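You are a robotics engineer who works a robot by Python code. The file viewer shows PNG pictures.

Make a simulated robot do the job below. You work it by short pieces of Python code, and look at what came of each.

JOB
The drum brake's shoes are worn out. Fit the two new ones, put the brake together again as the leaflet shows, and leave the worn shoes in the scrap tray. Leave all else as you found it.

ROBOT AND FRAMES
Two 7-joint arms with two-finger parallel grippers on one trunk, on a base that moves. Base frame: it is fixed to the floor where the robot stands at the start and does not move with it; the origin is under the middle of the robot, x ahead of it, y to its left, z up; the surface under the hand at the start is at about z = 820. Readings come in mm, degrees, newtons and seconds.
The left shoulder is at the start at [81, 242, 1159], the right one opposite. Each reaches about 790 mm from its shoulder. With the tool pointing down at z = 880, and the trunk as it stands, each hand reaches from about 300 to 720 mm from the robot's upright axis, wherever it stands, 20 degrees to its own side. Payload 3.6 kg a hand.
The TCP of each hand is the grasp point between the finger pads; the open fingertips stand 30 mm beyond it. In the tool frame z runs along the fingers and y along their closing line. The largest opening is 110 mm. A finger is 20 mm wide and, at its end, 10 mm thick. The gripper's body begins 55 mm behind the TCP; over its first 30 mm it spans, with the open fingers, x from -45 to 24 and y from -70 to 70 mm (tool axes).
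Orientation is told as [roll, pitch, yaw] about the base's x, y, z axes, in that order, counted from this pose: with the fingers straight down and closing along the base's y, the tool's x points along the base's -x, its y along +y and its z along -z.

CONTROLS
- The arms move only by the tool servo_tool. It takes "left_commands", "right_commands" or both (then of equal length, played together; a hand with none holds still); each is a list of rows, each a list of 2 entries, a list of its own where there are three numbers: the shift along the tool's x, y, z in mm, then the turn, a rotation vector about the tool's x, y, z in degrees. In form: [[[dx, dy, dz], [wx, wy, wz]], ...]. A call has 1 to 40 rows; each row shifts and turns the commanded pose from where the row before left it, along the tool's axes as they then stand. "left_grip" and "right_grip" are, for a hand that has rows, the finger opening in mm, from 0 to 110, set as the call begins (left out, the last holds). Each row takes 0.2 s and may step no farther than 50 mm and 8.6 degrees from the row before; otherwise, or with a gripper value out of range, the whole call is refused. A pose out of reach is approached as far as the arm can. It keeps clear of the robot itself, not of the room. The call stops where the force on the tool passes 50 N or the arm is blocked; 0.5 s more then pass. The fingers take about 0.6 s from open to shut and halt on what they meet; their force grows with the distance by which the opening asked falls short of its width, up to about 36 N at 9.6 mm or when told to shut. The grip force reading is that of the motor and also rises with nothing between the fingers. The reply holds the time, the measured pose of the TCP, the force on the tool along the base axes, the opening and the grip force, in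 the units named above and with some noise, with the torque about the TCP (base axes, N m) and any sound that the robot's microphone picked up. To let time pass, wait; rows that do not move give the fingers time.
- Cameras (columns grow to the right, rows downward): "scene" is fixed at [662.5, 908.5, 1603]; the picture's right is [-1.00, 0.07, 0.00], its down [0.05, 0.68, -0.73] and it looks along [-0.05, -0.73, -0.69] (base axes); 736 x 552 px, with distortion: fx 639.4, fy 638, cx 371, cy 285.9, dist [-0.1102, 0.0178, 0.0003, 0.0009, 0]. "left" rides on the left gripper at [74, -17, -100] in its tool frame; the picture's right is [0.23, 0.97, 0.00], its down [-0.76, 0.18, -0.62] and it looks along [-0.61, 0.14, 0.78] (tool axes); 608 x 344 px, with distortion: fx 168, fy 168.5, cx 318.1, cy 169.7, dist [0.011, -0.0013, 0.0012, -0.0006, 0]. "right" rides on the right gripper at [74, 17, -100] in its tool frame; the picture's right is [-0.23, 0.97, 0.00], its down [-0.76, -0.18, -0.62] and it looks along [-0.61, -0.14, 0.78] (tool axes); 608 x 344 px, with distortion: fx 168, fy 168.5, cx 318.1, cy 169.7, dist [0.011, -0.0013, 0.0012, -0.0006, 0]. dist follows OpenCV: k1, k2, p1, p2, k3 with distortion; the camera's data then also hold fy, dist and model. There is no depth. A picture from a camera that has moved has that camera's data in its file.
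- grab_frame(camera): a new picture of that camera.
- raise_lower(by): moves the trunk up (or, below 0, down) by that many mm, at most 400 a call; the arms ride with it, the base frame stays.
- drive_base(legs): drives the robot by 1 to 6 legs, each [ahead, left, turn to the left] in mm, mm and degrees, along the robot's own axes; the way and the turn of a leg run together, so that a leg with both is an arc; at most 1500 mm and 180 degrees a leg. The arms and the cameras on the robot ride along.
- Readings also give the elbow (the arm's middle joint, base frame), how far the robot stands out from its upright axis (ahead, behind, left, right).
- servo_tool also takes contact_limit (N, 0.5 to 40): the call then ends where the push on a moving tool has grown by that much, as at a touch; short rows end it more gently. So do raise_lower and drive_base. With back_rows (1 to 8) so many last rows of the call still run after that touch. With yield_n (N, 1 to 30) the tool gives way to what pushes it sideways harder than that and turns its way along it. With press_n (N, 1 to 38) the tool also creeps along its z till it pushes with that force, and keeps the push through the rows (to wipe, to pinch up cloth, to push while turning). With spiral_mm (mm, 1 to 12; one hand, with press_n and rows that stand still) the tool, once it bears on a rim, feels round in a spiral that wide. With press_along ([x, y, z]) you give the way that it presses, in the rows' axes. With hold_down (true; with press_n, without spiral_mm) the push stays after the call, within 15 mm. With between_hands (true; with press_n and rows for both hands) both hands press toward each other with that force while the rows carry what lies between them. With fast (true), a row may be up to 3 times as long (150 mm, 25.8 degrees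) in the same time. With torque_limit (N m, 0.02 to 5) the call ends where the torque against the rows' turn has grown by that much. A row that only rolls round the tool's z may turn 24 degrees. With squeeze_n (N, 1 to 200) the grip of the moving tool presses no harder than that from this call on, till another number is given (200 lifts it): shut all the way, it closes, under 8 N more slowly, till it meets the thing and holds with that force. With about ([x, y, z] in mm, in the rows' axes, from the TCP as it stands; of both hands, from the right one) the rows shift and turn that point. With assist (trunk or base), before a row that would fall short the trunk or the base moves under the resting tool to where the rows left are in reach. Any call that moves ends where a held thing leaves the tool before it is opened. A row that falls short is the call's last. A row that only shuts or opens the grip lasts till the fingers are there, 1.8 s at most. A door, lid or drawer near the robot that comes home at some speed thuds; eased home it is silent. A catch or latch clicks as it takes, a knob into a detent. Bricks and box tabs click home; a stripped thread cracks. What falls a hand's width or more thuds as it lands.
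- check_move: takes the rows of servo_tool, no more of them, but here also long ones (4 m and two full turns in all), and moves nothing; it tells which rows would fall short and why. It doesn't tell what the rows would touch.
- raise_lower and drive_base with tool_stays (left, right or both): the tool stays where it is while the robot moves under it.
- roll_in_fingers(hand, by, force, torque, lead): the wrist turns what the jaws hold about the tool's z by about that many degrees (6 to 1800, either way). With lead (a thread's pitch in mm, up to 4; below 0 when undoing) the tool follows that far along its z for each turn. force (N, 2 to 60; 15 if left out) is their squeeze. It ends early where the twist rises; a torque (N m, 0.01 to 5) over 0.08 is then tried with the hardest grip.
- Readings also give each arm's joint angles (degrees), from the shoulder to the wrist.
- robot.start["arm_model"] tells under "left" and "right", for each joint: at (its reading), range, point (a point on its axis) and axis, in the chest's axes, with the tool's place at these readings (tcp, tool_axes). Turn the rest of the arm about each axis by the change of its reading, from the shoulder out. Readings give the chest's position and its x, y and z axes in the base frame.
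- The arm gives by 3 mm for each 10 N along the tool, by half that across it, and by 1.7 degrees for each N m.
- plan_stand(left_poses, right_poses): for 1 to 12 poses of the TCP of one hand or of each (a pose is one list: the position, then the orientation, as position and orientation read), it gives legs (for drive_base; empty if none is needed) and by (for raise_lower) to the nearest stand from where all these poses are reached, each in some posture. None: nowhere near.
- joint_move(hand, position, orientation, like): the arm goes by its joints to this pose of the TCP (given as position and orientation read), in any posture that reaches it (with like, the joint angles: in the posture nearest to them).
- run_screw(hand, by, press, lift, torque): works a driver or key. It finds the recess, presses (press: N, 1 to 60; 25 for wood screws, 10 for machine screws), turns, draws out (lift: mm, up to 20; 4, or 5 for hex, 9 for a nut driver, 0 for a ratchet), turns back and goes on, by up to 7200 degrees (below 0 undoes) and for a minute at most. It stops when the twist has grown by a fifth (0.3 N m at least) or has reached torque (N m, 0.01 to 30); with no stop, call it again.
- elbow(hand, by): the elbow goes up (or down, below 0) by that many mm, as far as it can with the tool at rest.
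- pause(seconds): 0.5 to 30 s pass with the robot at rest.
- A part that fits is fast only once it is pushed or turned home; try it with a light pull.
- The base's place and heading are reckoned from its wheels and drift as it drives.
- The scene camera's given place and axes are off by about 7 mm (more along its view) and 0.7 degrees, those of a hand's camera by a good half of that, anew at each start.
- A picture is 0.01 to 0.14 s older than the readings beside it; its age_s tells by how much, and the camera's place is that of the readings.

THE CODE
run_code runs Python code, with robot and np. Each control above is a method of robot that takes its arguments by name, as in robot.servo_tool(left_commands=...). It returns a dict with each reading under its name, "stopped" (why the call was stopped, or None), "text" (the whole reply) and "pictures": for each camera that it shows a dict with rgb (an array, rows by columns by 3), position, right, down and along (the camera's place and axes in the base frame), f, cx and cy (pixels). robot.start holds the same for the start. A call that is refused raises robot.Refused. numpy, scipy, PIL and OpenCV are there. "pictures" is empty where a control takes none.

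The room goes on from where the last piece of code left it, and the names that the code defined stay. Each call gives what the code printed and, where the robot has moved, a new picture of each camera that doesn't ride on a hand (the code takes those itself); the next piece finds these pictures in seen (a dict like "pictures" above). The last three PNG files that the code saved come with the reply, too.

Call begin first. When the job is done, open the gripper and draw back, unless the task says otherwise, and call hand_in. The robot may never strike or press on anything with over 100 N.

Request:
begin()

```text
The code runs in /workdir/runs/start0.
t: 0.0
left_position: [452.3, 360.8, 1120.4]
left_orientation: [0.0, 0.0, 0.0]
left_ft_force: [0.2, -0.3, -0.1]
left_torque: [0.02, 0.0, 0.01]
left_finger_gap: 110.0
left_grasp_force: 0.1
left_joint angles: [116.4, 65.5, -82.5, 103.3, 158.2, -142.4, 96.3]
left_elbow: [231.9, 512.9, 1208.7]
right_position: [408.8, -49.0, 1134.9]
right_orientation: [0.0, 0.1, 0.0]
right_ft_force: [0.0, 0.3, -1.0]
right_torque: [0.02, -0.01, -0.03]
right_finger_gap: 110.0
right_grasp_force: 0.0
right_joint angles: [124.9, 21.8, -87.6, 104.2, -103.7, 117.1, -135.2]
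right_elbow: [350.7, -327.9, 1288.2]
trunk travel left (down, up): [-275.0, 488.0]
robot x, y, heading: [-0.5, 0.9, -0.0]
stands out: [504.0, 270.0, 581.0, 385.0]
chest position: [61.9, 0.1, 1161.2]
chest axes: [[0.9852, 0.0, -0.1713], [0.0, 1.0, -0.0001], [0.1713, 0.0001, 0.9852]]
at 0 s; pictures: scene
```

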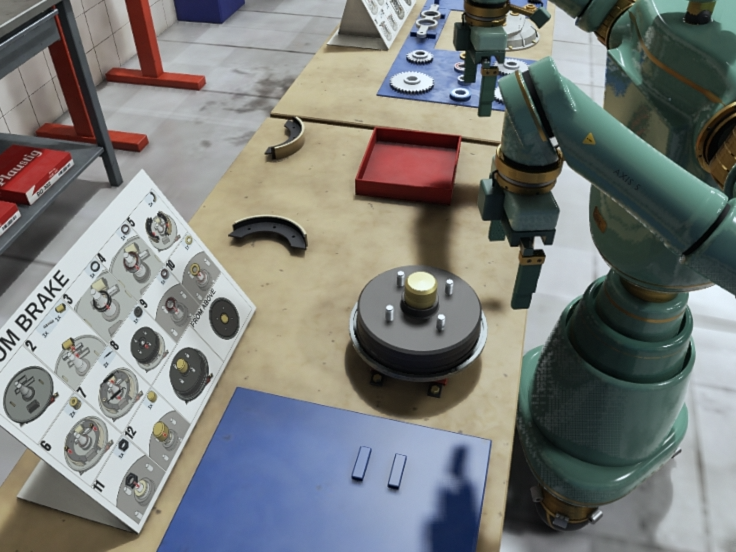

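```python
from PIL import Image
import cv2, json
def save(pic,name,scale=1):
    im=Image.fromarray(pic['rgb'] if isinstance(pic,dict) else pic)
    if scale!=1: im=im.resize((int(im.width*scale),int(im.height*scale)),Image.LANCZOS)
    im.save(name)
print(robot.start.keys())
print(robot.start['arm_model'])
for c in ['scene','left','right']:
    r=robot.grab_frame(camera=c)
    p=r['pictures'][c]
    print({k:v for k,v in p.items() if k!='rgb'})
    save(p,c+'.png',2)
print(r.keys())
```

```text
dict_keys(['stopped', 'text', 't', 'left_position', 'left_orientation', 'left_ft_force', 'left_torque', 'left_finger_gap', 'left_grasp_force', 'left_joint angles', 'left_elbow', 'right_position', 'right_orientation', 'right_ft_force', 'right_torque', 'right_finger_gap', 'right_grasp_force', 'right_joint angles', 'right_elbow', 'trunk travel left (down, up)', 'robot x, y, heading', 'stands out', 'chest position', 'chest axes', 'pictures', 'arm_model'])
{'left': {'at': [116.4, 65.46, -82.5, 103.32, 158.23, -142.38, 96.33], 'range': [[-66.0, 170.0], [-23.0, 147.0], [-147.0, 147.0], [2.0, 144.0], [-164.0, 164.0], [-164.0, 164.0], [-172.0, 172.0]], 'point': [[19.3, 173.5, 0.2], [19.3, 241.5, 0.2], [54.1, 326.7, 17.5], [157.2, 513.4, 73.0], [232.1, 480.2, 124.3], [358.2, 360.6, 214.7], [367.6, 360.6, 160.5]], 'axis': [[0.0, -1.0, -0.0001], [-0.4451, -0.0001, 0.8955], [-0.3718, -0.9097, -0.1849], [0.5476, -0.0541, -0.835], [-0.6438, 0.6103, -0.4617], [-0.934, 0.0949, 0.3445], [-0.1722, 0.0003, 0.9851]], 'slides': [False, False, False, False, False, False, False], 'tcp': [390.9, 360.6, 27.6], 'tool_axes': [[-0.9851, -0.0008, -0.1722], [-0.0007, 1.0, -0.0005], [0.1722, -0.0003, -0.9851]]}, 'right': {'at': [124.9, 21.77, -87.62, 104.22, -103.73, 117.14, -135.18], 'range': [[-66.0, 170.0],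 [-23.0, 147.0], [-147.0, 147.0], [2.0, 144.0], [-164.0, 164.0], [-164.0, 164.0], [-172.0, 172.0]], 'point': [[19.3, -173.8, 0.2], [19.3, -241.9, 0.1], [90.6, -276.6, 49.9], [265.1, -330.6, 173.2], [296.4, -243.1, 200.0], [312.9, -49.1, 221.2], [322.3, -49.1, 167.0]], 'axis': [[0.0, -1.0, -0.0001], [0.5725, 0.0001, -0.8199], [0.7614, -0.371, 0.5316], [-0.5847, -0.0387, 0.8104], [0.0845, 0.9905, 0.1082], [-0.5163, 0.6142, -0.5969], [0.1706, 0.0003, -0.9853]], 'slides': [False, False, False, False, False, False, False], 'tcp': [345.3, -49.1, 33.9], 'tool_axes': [[-0.9853, -0.0003, -0.1706], [-0.0004, 1.0, 0.0002], [0.1706, 0.0003, -0.9853]]}}
{'position': array([ 662.5,  908.5, 1603. ]), 'right': array([-0.9973,  0.0734,  0.    ]), 'down': array([ 0.0503,  0.6838, -0.7279]), 'along': array([-0.0534, -0.726 , -0.6857]), 'f': 639.4, 'cx': 371.0, 'cy': 285.9, 'fy': 638.0, 'dist': array([-0.1102,  0.0178,  0.0003,  0.0009,  0.    ]), 'model': 'radial', 'age_s': 0.029}
{'position': array([ 377.5,  344.7, 1221.7]), 'right': array([-2.277e-01,  9.738e-01, -1.000e-04]), 'down': array([0.7619, 0.1782, 0.6227]), 'along': array([ 0.6064,  0.1417, -0.7824]), 'f': 168.0, 'cx': 318.1, 'cy': 169.7, 'fy': 168.5, 'dist': array([ 0.011 , -0.0013,  0.0012, -0.0006,  0.    ]), 'model': 'radial', 'age_s': 0.038}
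{'position': array([ 335.1,  -32. , 1237. ]), 'right': array([2.271e-01, 9.739e-01, 1.000e-04]), 'down': array([ 0.7617, -0.1777,  0.623 ]), 'along': array([ 0.6068, -0.1414, -0.7822]), 'f': 168.0, 'cx': 318.1, 'cy': 169.7, 'fy': 168.5, 'dist': array([ 0.011 , -0.0013,  0.0012, -0.0006,  0.    ]), 'model': 'radial', 'age_s': 0.025}
dict_keys(['stopped', 'text', 'taken', 'pictures'])
at 0 s; pictures: scene.png, left.png, right.png
```

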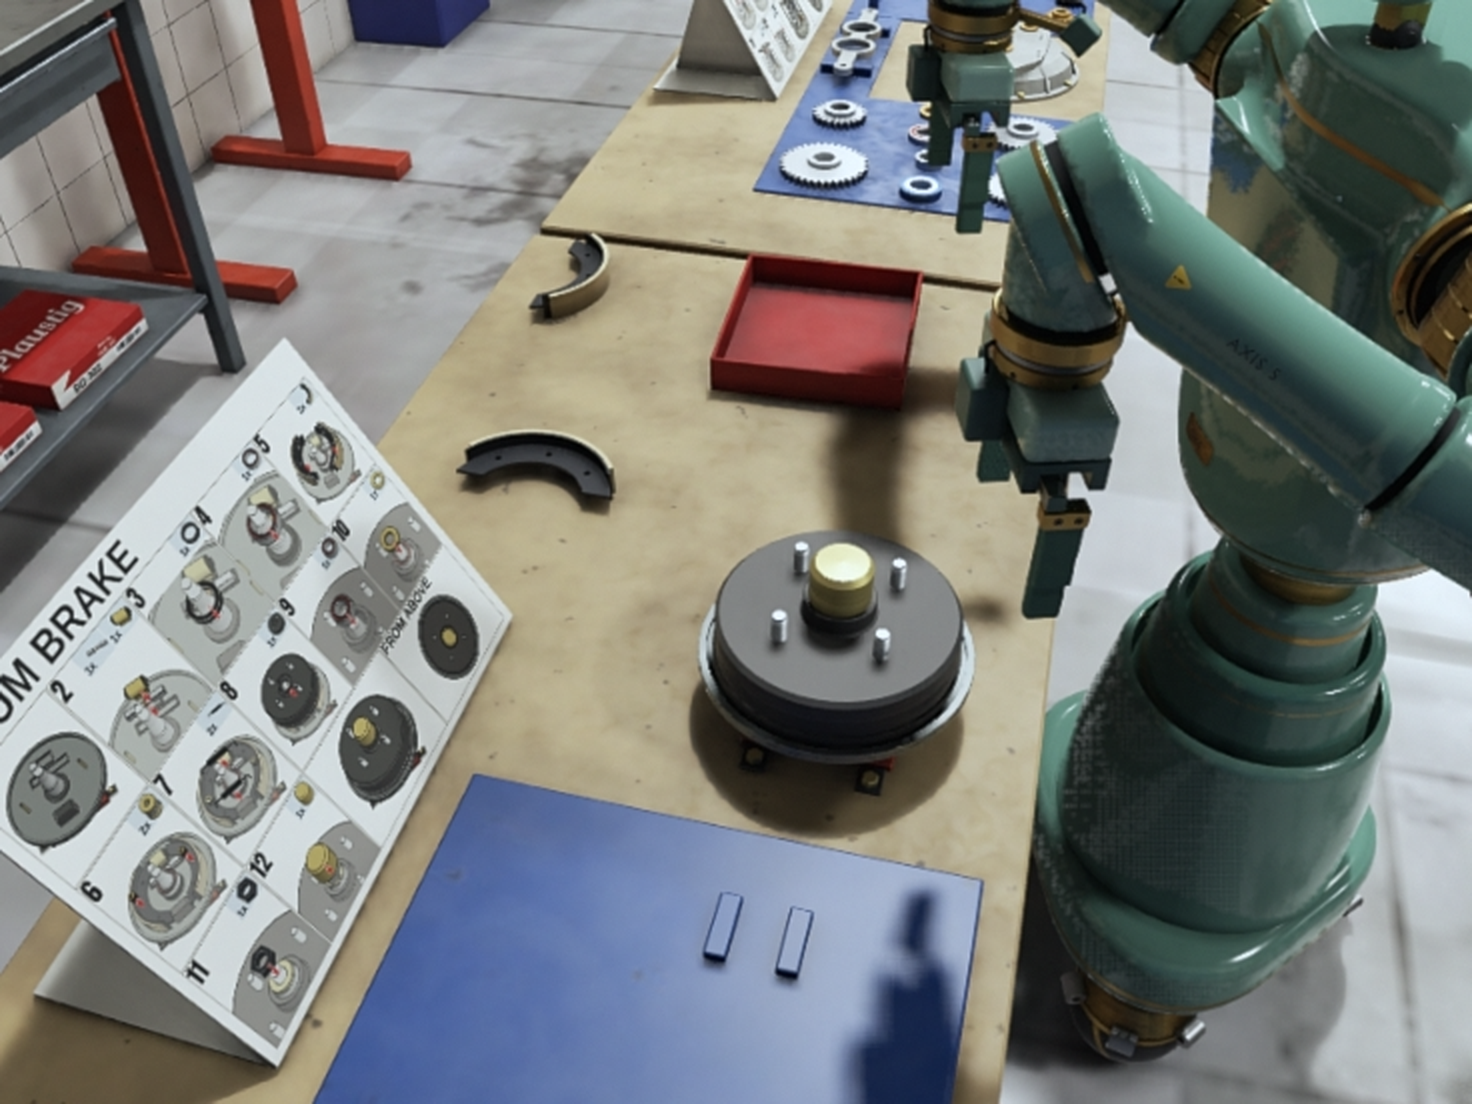

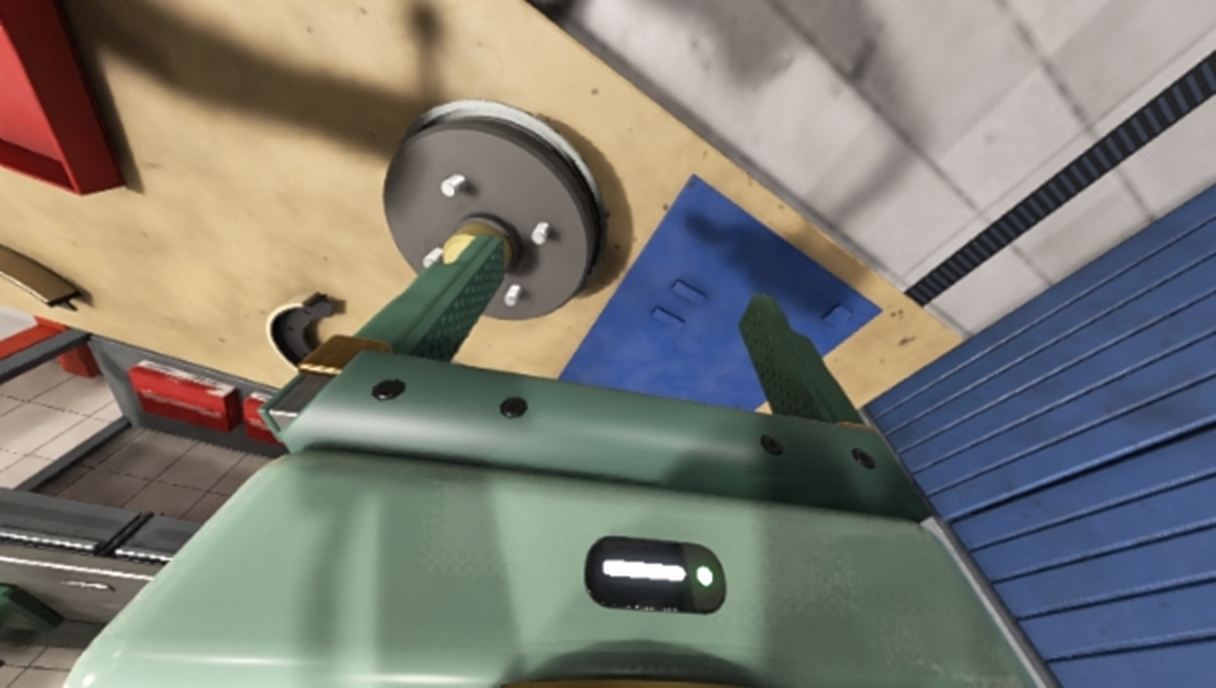

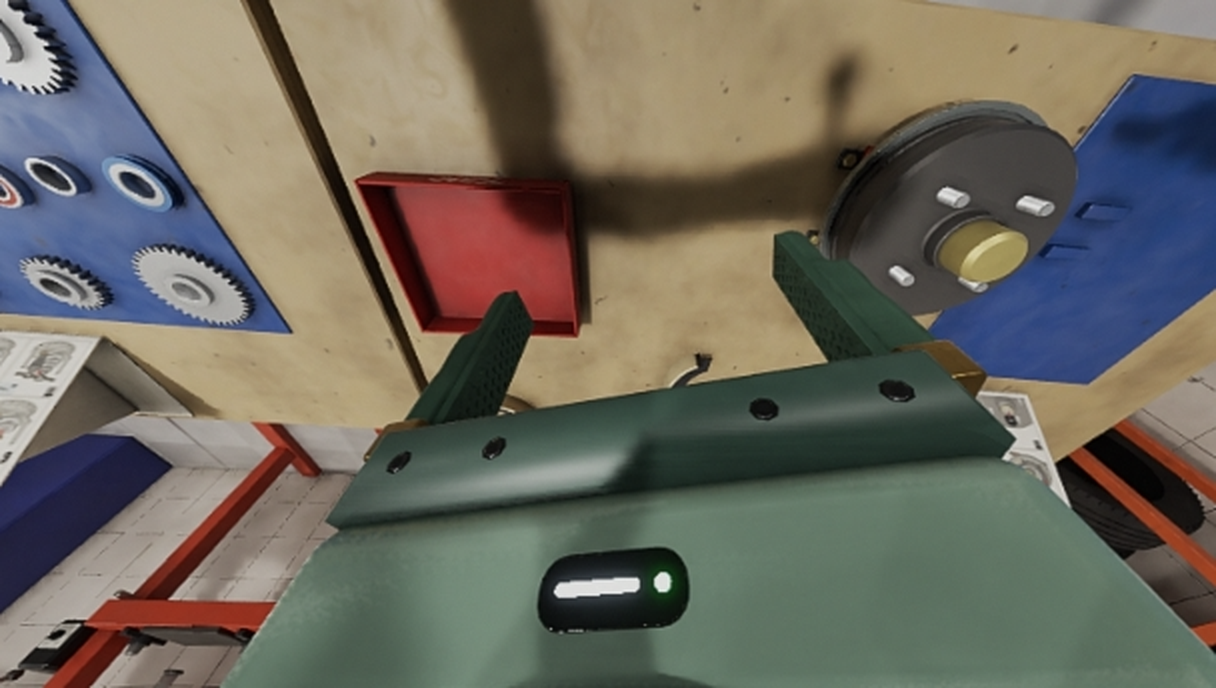

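```python
from scipy.spatial.transform import Rotation as Rot
import time
np.set_printoptions(precision=1,suppress=True)
R0=np.array([[-1,0,0],[0,1,0],[0,0,-1]],float)
def ori2R(o): return Rot.from_euler('xyz',o,degrees=True).as_matrix()@R0
def R2ori(R): return Rot.from_matrix(R@R0.T).as_euler('xyz',degrees=True)
def Kof(p): return np.array([[p['f'],0,p['cx']],[0,p.get('fy',p['f']),p['cy']],[0,0,1]])
def camR(p):
    M=np.array([p['right'],p['down'],p['along']]).T
    u,s,vt=np.linalg.svd(M); return u@vt
def ray(p,u,v):
    x=cv2.undistortPoints(np.array([[[u,v]]],float),Kof(p),np.array(p['dist'],float))[0,0]
    d=camR(p)@np.array([x[0],x[1],1.]); return np.array(p['position'],float),d/np.linalg.norm(d)
def hit(p,u,v,z):
    o,d=ray(p,u,v); return o+d*(z-o[2])/d[2]
def proj(p,P):
    P=np.atleast_2d(np.array(P,float))
    Pc=(P-p['position'])@camR(p)
    uv,_=cv2.projectPoints(Pc,np.zeros(3),np.zeros(3),Kof(p),np.array(p['dist'],float))
    return uv[:,0,:].squeeze()
def tri(obs):
    A=np.zeros((3,3));b=np.zeros(3)
    for p,u,v in obs:
        o,d=ray(p,u,v);M=np.eye(3)-np.outer(d,d);A+=M;b+=M@o
    P=np.linalg.solve(A,b)
    return P,[float(np.round(np.linalg.norm(proj(p,P)-[u,v]),1)) for p,u,v in obs]
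def grab(c): return robot.grab_frame(camera=c)['pictures'][c]
S0=grab('scene'); L0=grab('left'); RR0=grab('right')
for n,(u,v,z) in dict(leafBL=(277/2,1065/2,820),leafBR=(512/2,617/2,820),matc1=(475/2,775/2,820),matc2=(983/2,882/2,820),shoeA=(535/2,455/2,835),shoeB=(585/2,275/2,835),tray1=(712/2,388/2,820),tray2=(900/2,407/2,820),edge1=(1055/2,640/2,820),edge2=(1000/2,1100/2,820),bar1=(722/2,927/2,830),bar2=(795/2,940/2,830)).items():
    print(n,hit(S0,u,v,z))
print('cap',tri([(S0,842/2,565/2),(RR0,1000/2,255/2)]))
print('matc2',tri([(S0,983/2,882/2),(RR0,1133/2,75/2),(L0,695/2,175/2)]))
print('tray',tri([(S0,905/2,377/2),(RR0,570/2,182/2)]))
```

```text
leafBL [936.5 523.1 820. ]
leafBR [803.9 121.8 820. ]
matc1 [823.1 292.2 820. ]
matc2 [453.4 415.6 820. ]
shoeA [791.7 -85.4 835. ]
shoeB [ 749.4 -426.9  835. ]
tray1 [ 612.3 -206.1  820. ]
tray2 [ 419.5 -158.1  820. ]
edge1 [342.4 183.5 820. ]
edge2 [475.2 576.8 820. ]
bar1 [642.1 443.7 830. ]
bar2 [593.3 457.5 830. ]
cap (array([533.1, 239.1, 967.8]), [5.4, 5.4])
matc2 (array([450.4, 424. , 828.9]), [4.4, 2.5, 1.6])
tray (array([ 415. , -120.7,  877.7]), [5.7, 6.1])
at 0 s; pictures: none, as the robot has not moved
```

```python
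BL=hit(S0,277/2,1065/2,822);BR=hit(S0,512/2,617/2,822)
e=(BR-BL);W=np.linalg.norm(e);e/=W
o,d=ray(S0,285/2,340/2); t=((BR-o)@e)/(d@e); TR=o+t*d
up=TR-BR;H=np.linalg.norm(up);up/=H
print(W,H,TR,up*100,e*100)
nrm=np.cross(e,up);print(nrm*100)
def avg(c,n=8):
    ps=[grab(c) for i in range(n)]
    p=dict(ps[-1]);p['rgb']=np.mean([q['rgb'] for q in ps],0).round().astype(np.uint8);return p
def rect(p,O,ex,ey,w,h,s=3,interp=cv2.INTER_CUBIC):
    xs=np.arange(int(w*s))/s;ys=np.arange(int(h*s))/s
    X,Y=np.meshgrid(xs,ys)
    P=O+X[...,None]*ex+Y[...,None]*ey
    Pc=(P-p['position'])@camR(p)
    z=np.maximum(Pc[...,2],1e-3)
    x=Pc[...,0]/z;y=Pc[...,1]/z
    k1,k2,p1,p2,k3=p['dist'];r2=x*x+y*y;f=1+k1*r2+k2*r2*r2
    xd=x*f+2*p1*x*y+p2*(r2+2*x*x);yd=y*f+p1*(r2+2*y*y)+2*p2*x*y
    u=xd*p['f']+p['cx'];v=yd*p['fy']+p['cy']
    u[r2>6]=-10
    return cv2.remap(p['rgb'],u.astype(np.float32),v.astype(np.float32),interp)
Sa=avg('scene',10)
save(rect(Sa,BL+up*H,e,-up,W,H,3.4),'leaf.png')
```

```text
421.4913907699767 300.45188094413845 [ 947.    76.4 1081.7] [ 47.7 -15.8  86.4] [-31.4 -95.    0. ]
[-82.1  27.1  50.3]
at 0 s; pictures: leaf.png
```

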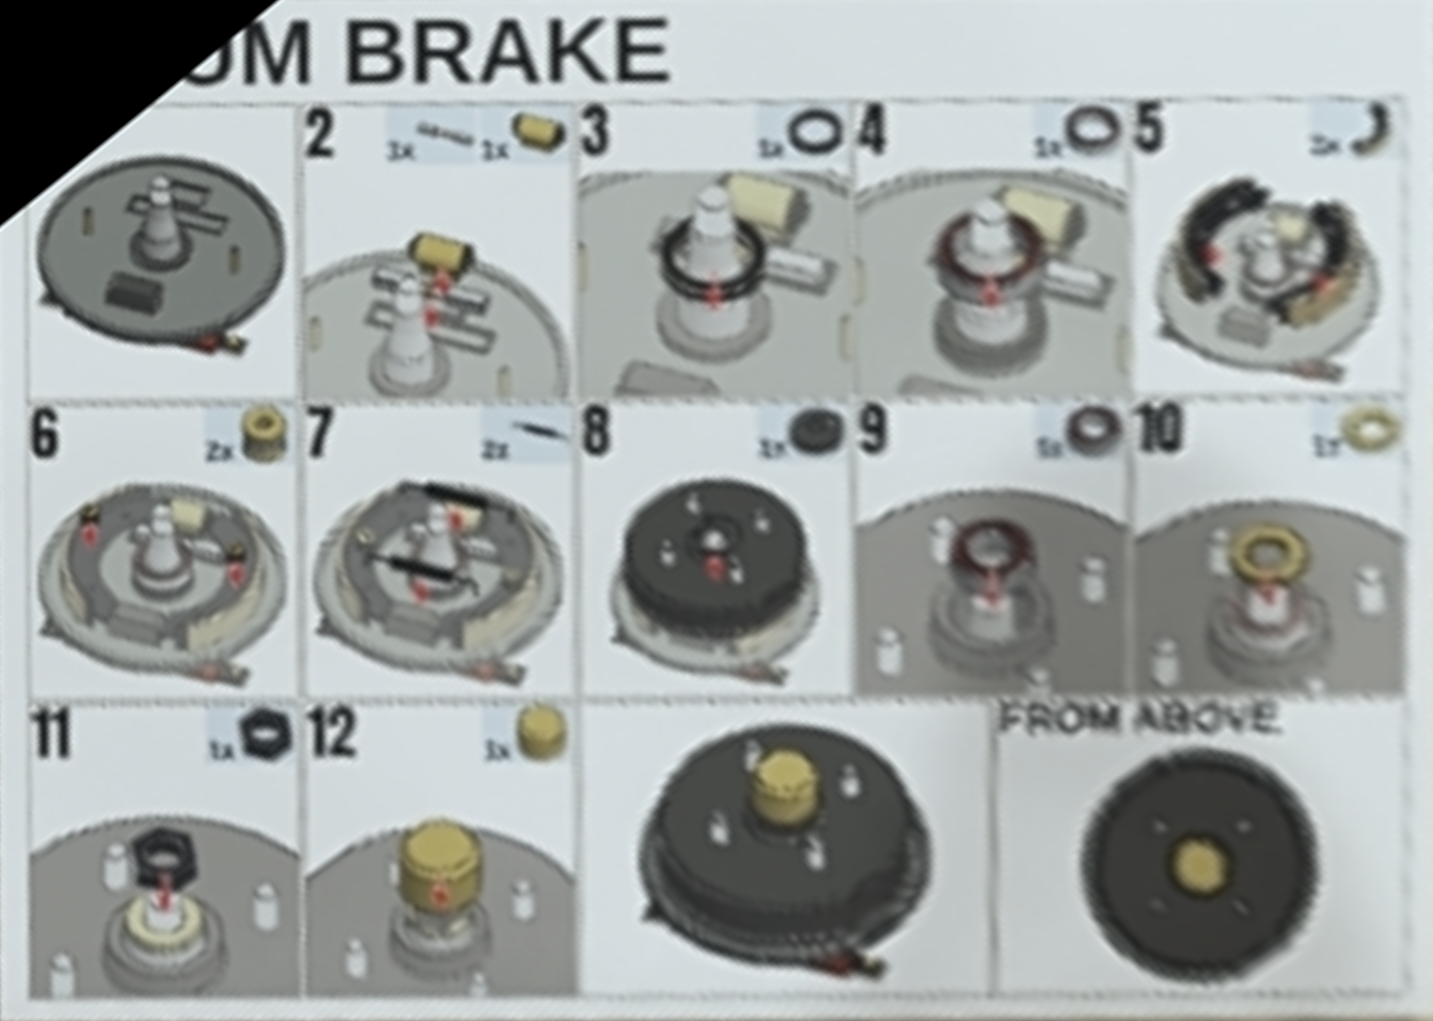

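```python
ST=dict(robot.start)
def upd(r):
    global ST
    for k,v in r.items():
        if k!='pictures': ST[k]=v
    return r
def pose(h): return np.array(ST[h+'_position'],float), ori2R(ST[h+'_orientation'])
def rows_between(p0,Ra,p1,Rb,step=30,astep=7):
    rv=Rot.from_matrix(Ra.T@Rb).as_rotvec()
    n=int(max(1,np.ceil(np.linalg.norm(p1-p0)/step),np.ceil(np.degrees(np.linalg.norm(rv))/astep)))
    rows=[];R=Ra.copy();dR=Rot.from_rotvec(rv/n).as_matrix()
    for i in range(n):
        rows.append([(R.T@((p1-p0)/n)).tolist(),np.degrees(rv/n).tolist()]);R=R@dR
    return rows
def brief(h,r=None):
    s=f"{h} p={np.array(ST[h+'_position'])} o={np.array(ST[h+'_orientation'])} F={np.array(ST[h+'_ft_force'])} T={ST[h+'_torque']} gap={ST[h+'_finger_gap']} gf={ST[h+'_grasp_force']} t={ST['t']}"
    if r is not None:
        if r.get('stopped'): s+=' STOP:'+str(r['stopped'])
        for k in r:
            if k not in robot.start and k not in('pictures',): s+=f' |{k}: {r[k]}'
    print(s)
def servo(h,rows,grip=None,quiet=False,**kw):
    r=None
    for i in range(0,len(rows),40):
        a={h+'_commands':rows[i:i+40]}
        if grip is not None:a[h+'_grip']=grip
        r=upd(robot.servo_tool(**a,**kw))
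        if r['stopped']:break
    if not quiet or r['stopped']: brief(h,r)
    return r
def move(h,p=None,R=None,step=30,astep=7,grip=None,quiet=False,**kw):
    p0,Ra=pose(h)
    p=p0 if p is None else np.array(p,float)
    if R is None:R=Ra
    R=np.array(R,float)
    if R.shape==(3,):R=ori2R(R)
    return servo(h,rows_between(p0,Ra,p,R,step,astep),grip,quiet,**kw)
def chk(h,p,R):
    p0,Ra=pose(h);R=np.array(R,float)
    if R.shape==(3,):R=ori2R(R)
    r=robot.check_move(**{h+'_commands':rows_between(p0,Ra,np.array(p,float),R,100,20)})
    print(r['text'])
Z=[[0,0,0],[0,0,0]]
def rd(t=0.5): return upd(robot.pause(seconds=t))
CAM={'left':np.array([74,-17,-100.]),'right':np.array([74,17,-100.])}
LC=BL+e*W/2+up*130
print(LC)
# tool z toward the leaflet, camera below the hand
def look_R(zdir,xhint):
    z=np.array(zdir,float);z/=np.linalg.norm(z);x=np.array(xhint,float);x-=z*(x@z);x/=np.linalg.norm(x);return np.array([x,np.cross(z,x),z]).T
Rl=look_R(-nrm,up)
print(R2ori(Rl))
chk('left',LC+nrm*190-Rl@CAM['left'],Rl)
Rl2=look_R(-nrm,-up);print(R2ori(Rl2))
chk('left',LC+nrm*190-Rl2@CAM['left'],Rl2)
print(LC+nrm*190-Rl2@CAM['left'])
```

```text
[931.7 303.4 934.4]
[  0.   59.8 161.7]
left hand would fall short: row 9 (row 9: the arm is stretched; short by 17.0 mm and 6.0 degrees; the last pose is in reach with the trunk moved by -100.0 mm; with assist the robot looks for a place from which the rows are in reach)
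[ -0.  -59.8 -18.3]
left hand would fall short: row 4, 5 (row 4: the arm is stretched; short by 7.0 mm and 1.0 degrees; no clear posture reaches the last pose from here; it does with the base 100.0 mm ahead and 0.0 to the left and the trunk moved by -150.0; with assist the robot looks for a place from which the rows are in reach)
[ 898.5  332.3 1043.6]
at 0 s; pictures: scene
```

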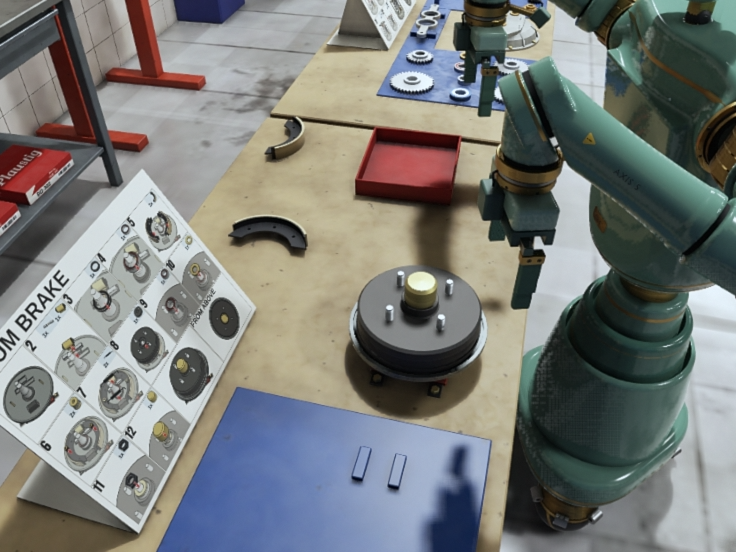

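```python
for d,pt in [(230,-70),(260,-70),(290,-70)]:
    Rl=ori2R([0,pt,-18.3]); P=LC+nrm*d-Rl@CAM['left']; print(d,P)
    chk('left',P,Rl)
```

```text
230 [ 861.5  344.5 1085.3]
left hand would fall short: row 5 (row 5: the arm is stretched; short by 34.0 mm and 6.0 degrees; the last pose is in reach with the trunk moved by -100.0 mm; with assist the robot looks for a place from which the rows are in reach)
260 [ 836.9  352.6 1100.4]
left hand would fall short: row 4 (row 4: the arm is stretched; short by 8.0 mm and 2.0 degrees; the last pose is in reach with the trunk moved by -50.0 mm; with assist the robot looks for a place from which the rows are in reach)
290 [ 812.2  360.8 1115.5]
every row is in reach
at 0 s; pictures: scene
```

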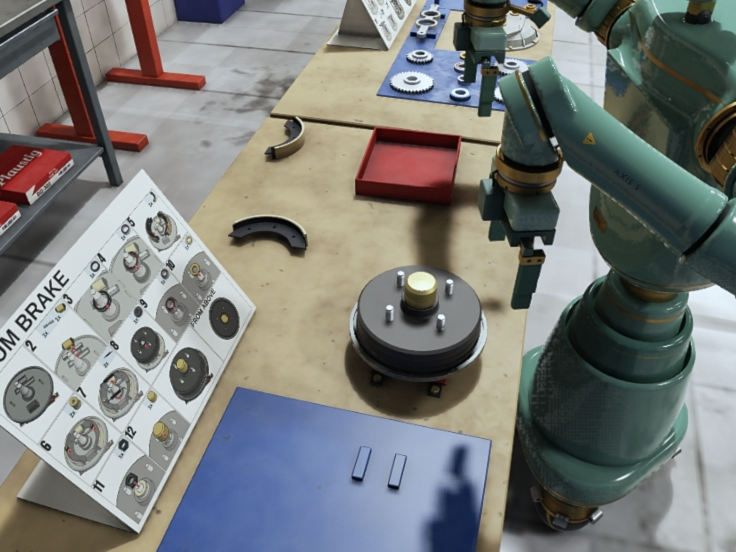

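```python
r=upd(robot.raise_lower(by=-110,tool_stays='both'));print(r['text'])
Rl=ori2R([0,-70,-18.3]); P=LC+nrm*240-Rl@CAM['left']
chk('left',P,Rl)
```

```text
t: 1.9
left_position: [452.5, 361.3, 1122.4]
left_orientation: [-0.1, 0.0, 0.1]
left_ft_force: [-0.1, -0.4, -0.5]
left_torque: [-0.01, 0.01, 0.0]
left_finger_gap: 110.0
left_grasp_force: 0.1
left_joint angles: [157.7, 61.5, -120.9, 101.4, 164.1, -129.9, 83.3]
left_elbow: [211.2, 505.1, 1232.4]
left hand out of reach, approached as far as the arm can: row 1
right_position: [409.3, -49.4, 1135.2]
right_orientation: [0.0, 0.1, 0.0]
right_ft_force: [0.2, -0.4, 0.2]
right_torque: [-0.03, 0.03, -0.02]
right_finger_gap: 110.0
right_grasp_force: 0.0
right_joint angles: [134.7, 21.1, -84.3, 101.4, -100.6, 124.0, -138.6]
right_elbow: [358.3, -327.8, 1261.3]
trunk travel left (down, up): [-220.0, 543.0]
robot x, y, heading: [-0.5, 0.9, -0.0]
stands out: [502.0, 270.0, 578.0, 385.0]
chest position: [83.1, 0.3, 1107.9]
chest axes: [[0.9733, 0.0, -0.2297], [0.0, 1.0, -0.0001], [0.2297, 0.0001, 0.9733]]
left hand would fall short: row 5 (row 5: the arm is stretched; short by 4.0 mm and 1.0 degrees; the last pose is in reach with the trunk moved by -50.0 mm; with assist the robot looks for a place from which the rows are in reach)
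at 2 s; pictures: scene
```

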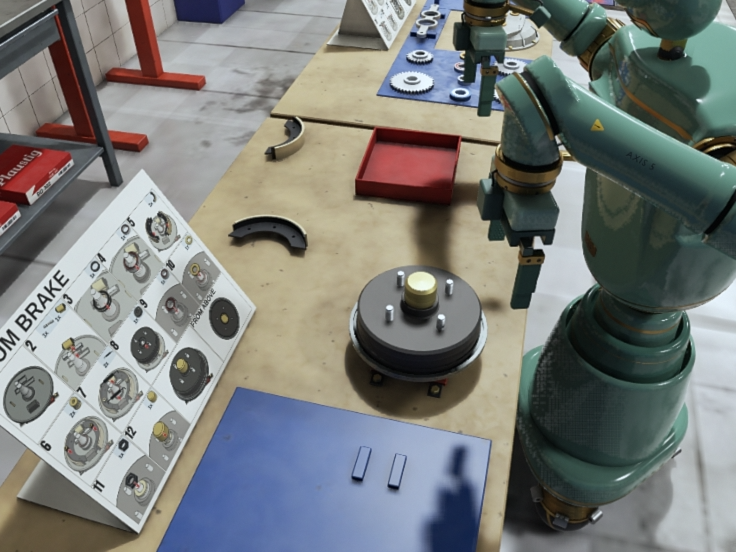

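```python
Rl=ori2R([0,-70,-18.3]); P=LC+nrm*255-Rl@CAM['left']
r=move('left',P,Rl);print(r['text'])
La=avg('left',6);save(La,'left.png',2)
save(rect(La,BL+up*H,e,-up,W,H,3.4),'leaf.png')
```

```text
left p=[ 841.6  350.5 1096.5] o=[  0.1 -69.8 -18.5] F=[-0.2  0.7 -0.5] T=[-0.01, 0.01, 0.02] gap=110.0 gf=0.2 t=5.2 |left joints allow a turn about the tool's z of: [150.0, -210.0]
t: 5.2
left_position: [841.6, 350.5, 1096.5]
left_orientation: [0.1, -69.8, -18.5]
left_ft_force: [-0.2, 0.7, -0.5]
left_torque: [-0.01, 0.01, 0.02]
left_finger_gap: 110.0
left_grasp_force: 0.2
left_joint angles: [103.9, 28.7, -69.3, 27.9, 116.6, -42.7, -24.8]
left_elbow: [385.7, 365.5, 1118.3]
right_position: [408.9, -49.3, 1135.1]
right_orientation: [0.0, 0.1, 0.0]
right_ft_force: [-0.4, 0.0, 0.4]
right_torque: [0.01, -0.01, -0.03]
right_finger_gap: 110.0
right_grasp_force: 0.0
right_joint angles: [134.3, 21.1, -84.5, 101.5, -100.8, 123.7, -138.5]
right_elbow: [355.9, -327.9, 1264.8]
left joints allow a turn about the tool's z of: [150.0, -210.0]
trunk travel left (down, up): [-220.0, 543.0]
robot x, y, heading: [-0.6, 0.9, -0.0]
stands out: [891.0, 270.0, 465.0, 385.0]
chest position: [82.2, 0.6, 1108.6]
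chest axes: [[0.974, 0.0001, -0.2267], [0.0, 1.0, 0.0002], [0.2267, -0.0002, 0.974]]
at 5 s; pictures: scene, left.png, leaf.png
```

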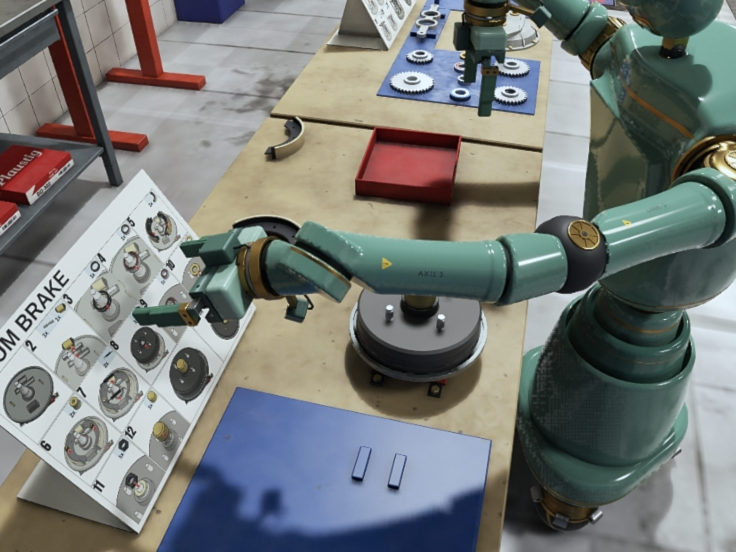

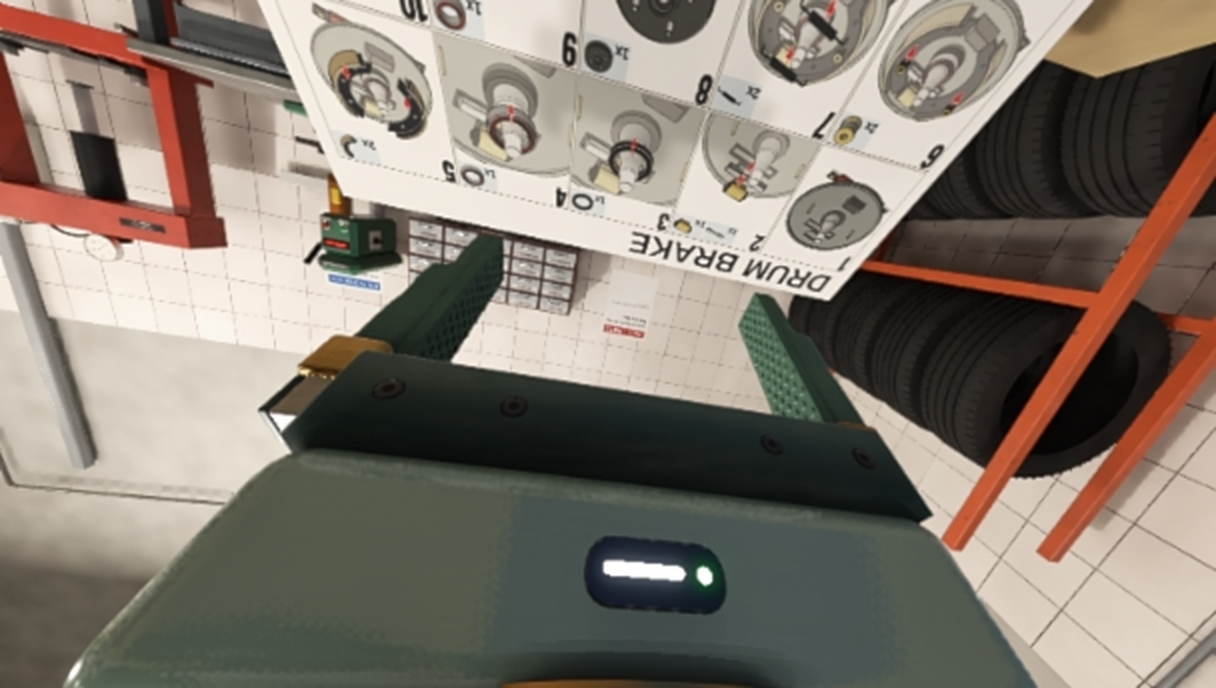

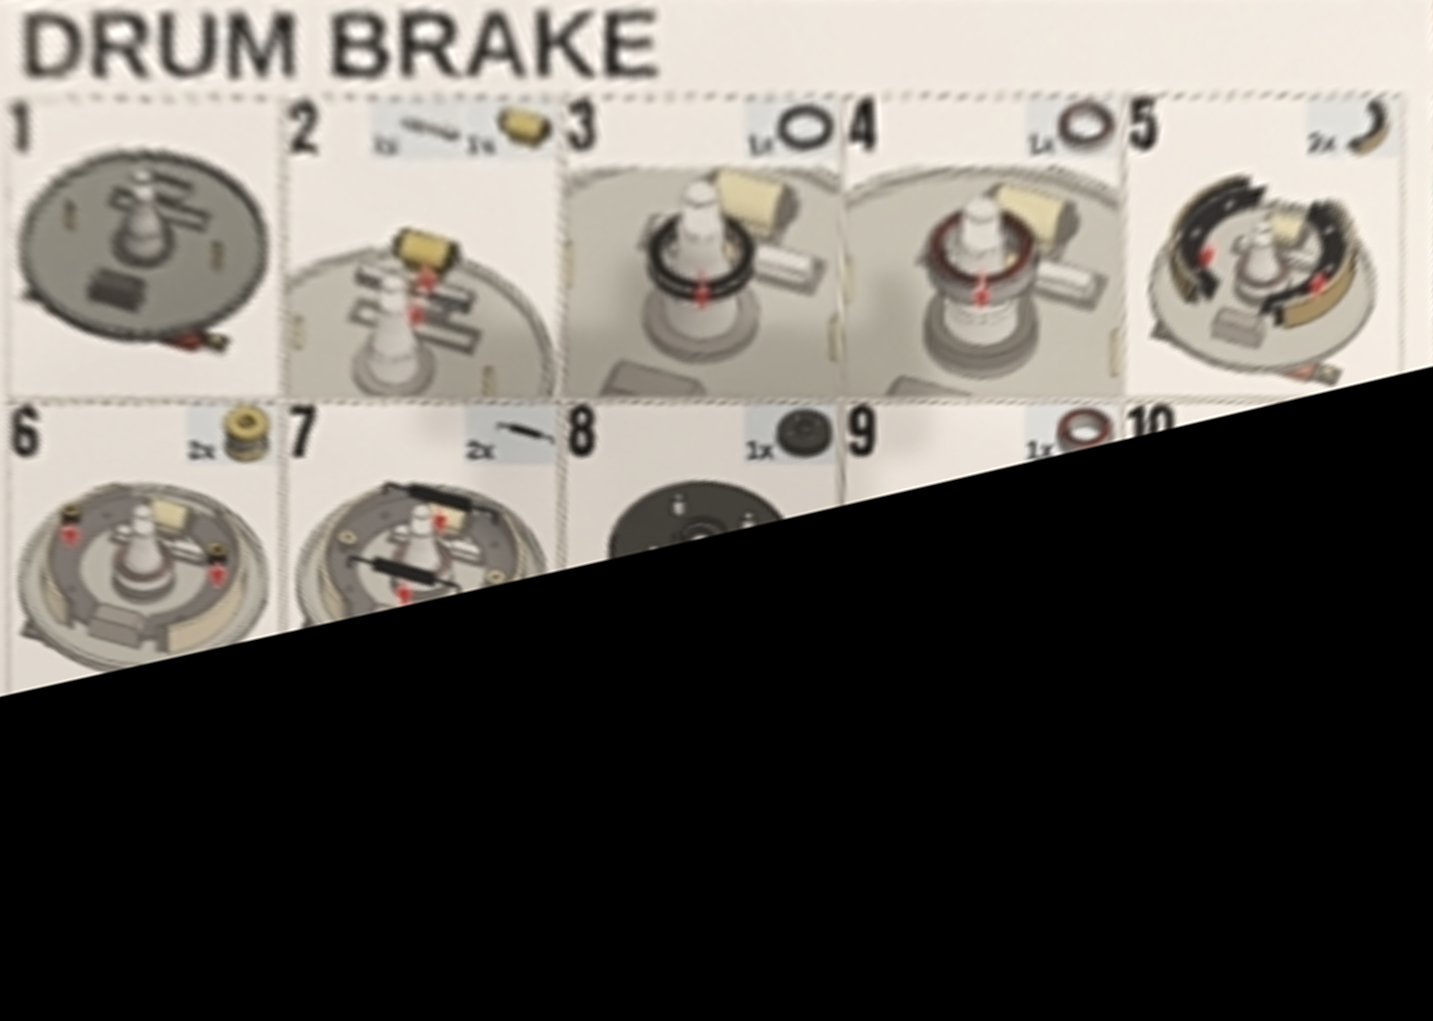

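```python
def clr(P,R): return (P+R[:,2]*30-BL)@nrm
Rl=ori2R([0,-50,-18.3]); P=LC+nrm*195+up*10+e*(-40)-Rl@CAM['left'];print(P,clr(P,Rl))
chk('left',P,Rl)
P=LC+nrm*215+up*0+e*(-40)-Rl@CAM['left'];print(P,clr(P,Rl))
chk('left',P,Rl)
```

```text
[ 912.2  369.9 1033.5] 54.27638973355045
left hand would fall short: row 1 (row 1: the arm is stretched; short by 89.0 mm and 18.0 degrees; no clear posture reaches the last pose from here; it does with the base 200.0 mm ahead and 0.0 to the left; with assist the robot looks for a place from which the rows are in reach)
[ 891.   376.9 1034.9] 74.27638973355047
left hand would fall short: row 1 (row 1: the arm is stretched; short by 74.0 mm and 17.0 degrees; no clear posture reaches the last pose from here; it does with the base 100.0 mm ahead and 0.0 to the left and the trunk moved by -150.0; with assist the robot looks for a place from which the rows are in reach)
at 5 s; pictures: scene
```

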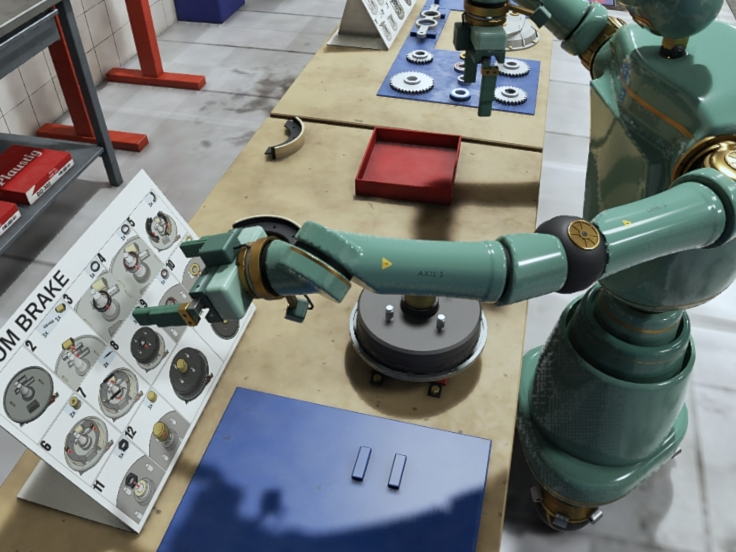

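```python
Rl=ori2R([0,-66,-18.3]); P=np.array([825,365,1010.]);print(clr(P,Rl))
r=move('left',P,Rl);print(ST['left_elbow'])
La=avg('left',6);save(La,'left.png',2)
save(rect(La,BL+up*H,e,-up,W,H,3.4),'leaf.png')
```

```text
112.46454560914812
left p=[ 825.4  364.9 1011.6] o=[ -0.4 -66.2 -18. ] F=[ 0.8 -0.3 -0.4] T=[0.0, 0.01, 0.02] gap=110.0 gf=0.0 t=6.8 |left joints allow a turn about the tool's z of: [150.0, -210.0]
[370.6, 396.7, 1078.5]
at 7 s; pictures: scene, left.png, leaf.png
```

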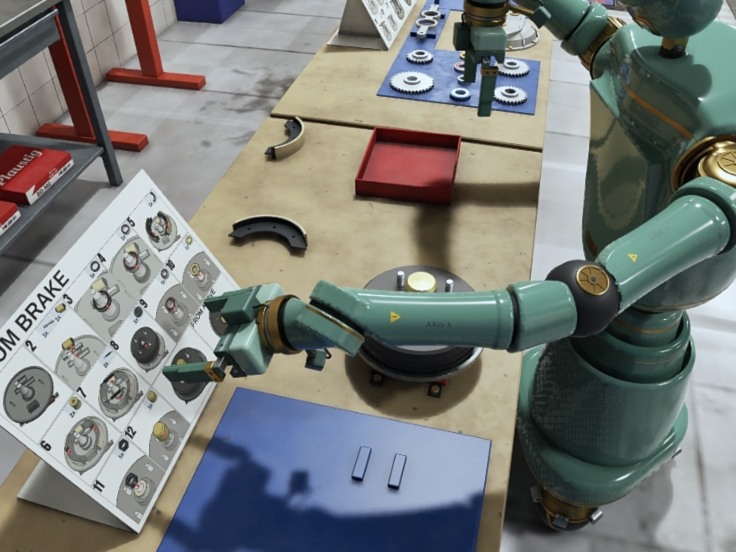

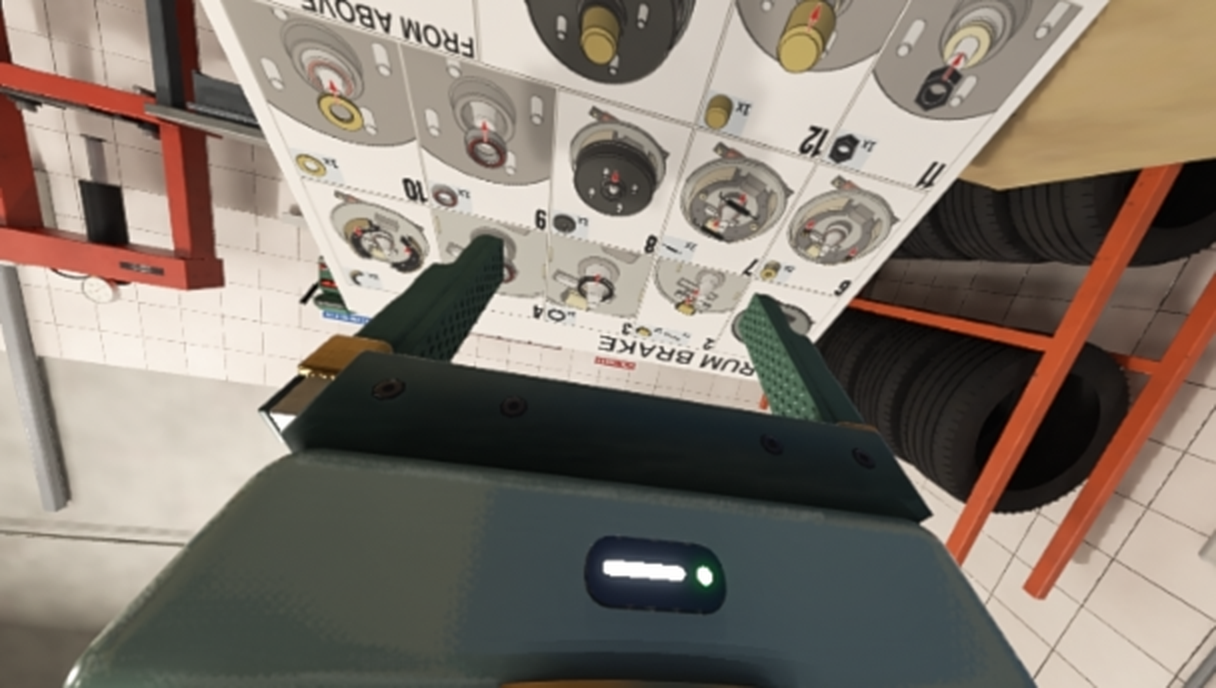

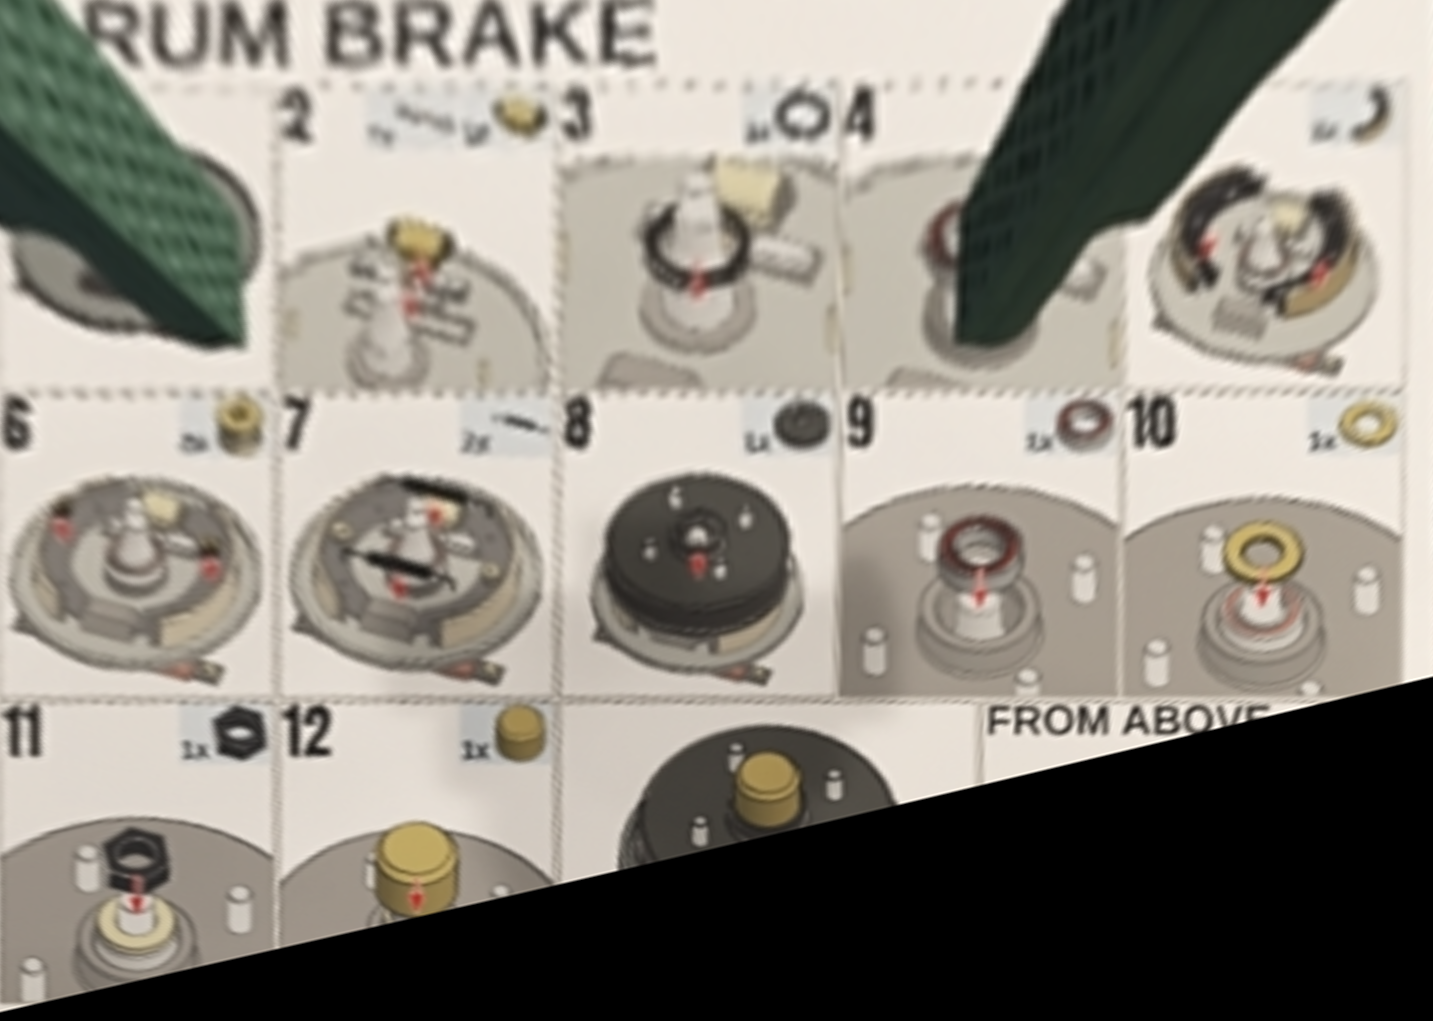

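```python
YAW=-18.5
move('left',[700,420,1080],[0,-30,YAW],quiet=True)
move('left',[640,480,1030],[0,0,YAW])
VIEWS={}
def shot(h,name,n=3,show=True,sc=2):
    rd(0.5)
    p=avg(h,n);p['tp'],p['tR']=pose(h);p['hand']=h;VIEWS[name]=p
    if show: save(p,name+'.png',sc)
    return p
shot('left','m1')
move('left',[560,330,1060],[0,0,YAW]);shot('left','m2')
```

```text
left p=[ 641.   481.2 1031.8] o=[  0.2   0.4 -18.6] F=[-0.1 -0.6  0.3] T=[0.03, -0.02, 0.03] gap=110.0 gf=0.1 t=9.9 |left joints allow a turn about the tool's z of: [180.0, -160.0]
left p=[ 559.5  329.3 1060.4] o=[  0.2  -0.4 -18.5] F=[-0.2 -0.3 -0.6] T=[-0.02, -0.03, -0.01] gap=110.0 gf=0.1 t=12.1 |left joints allow a turn about the tool's z of: [260.0, -140.0]
at 13 s; pictures: scene, m1.png, m2.png
```

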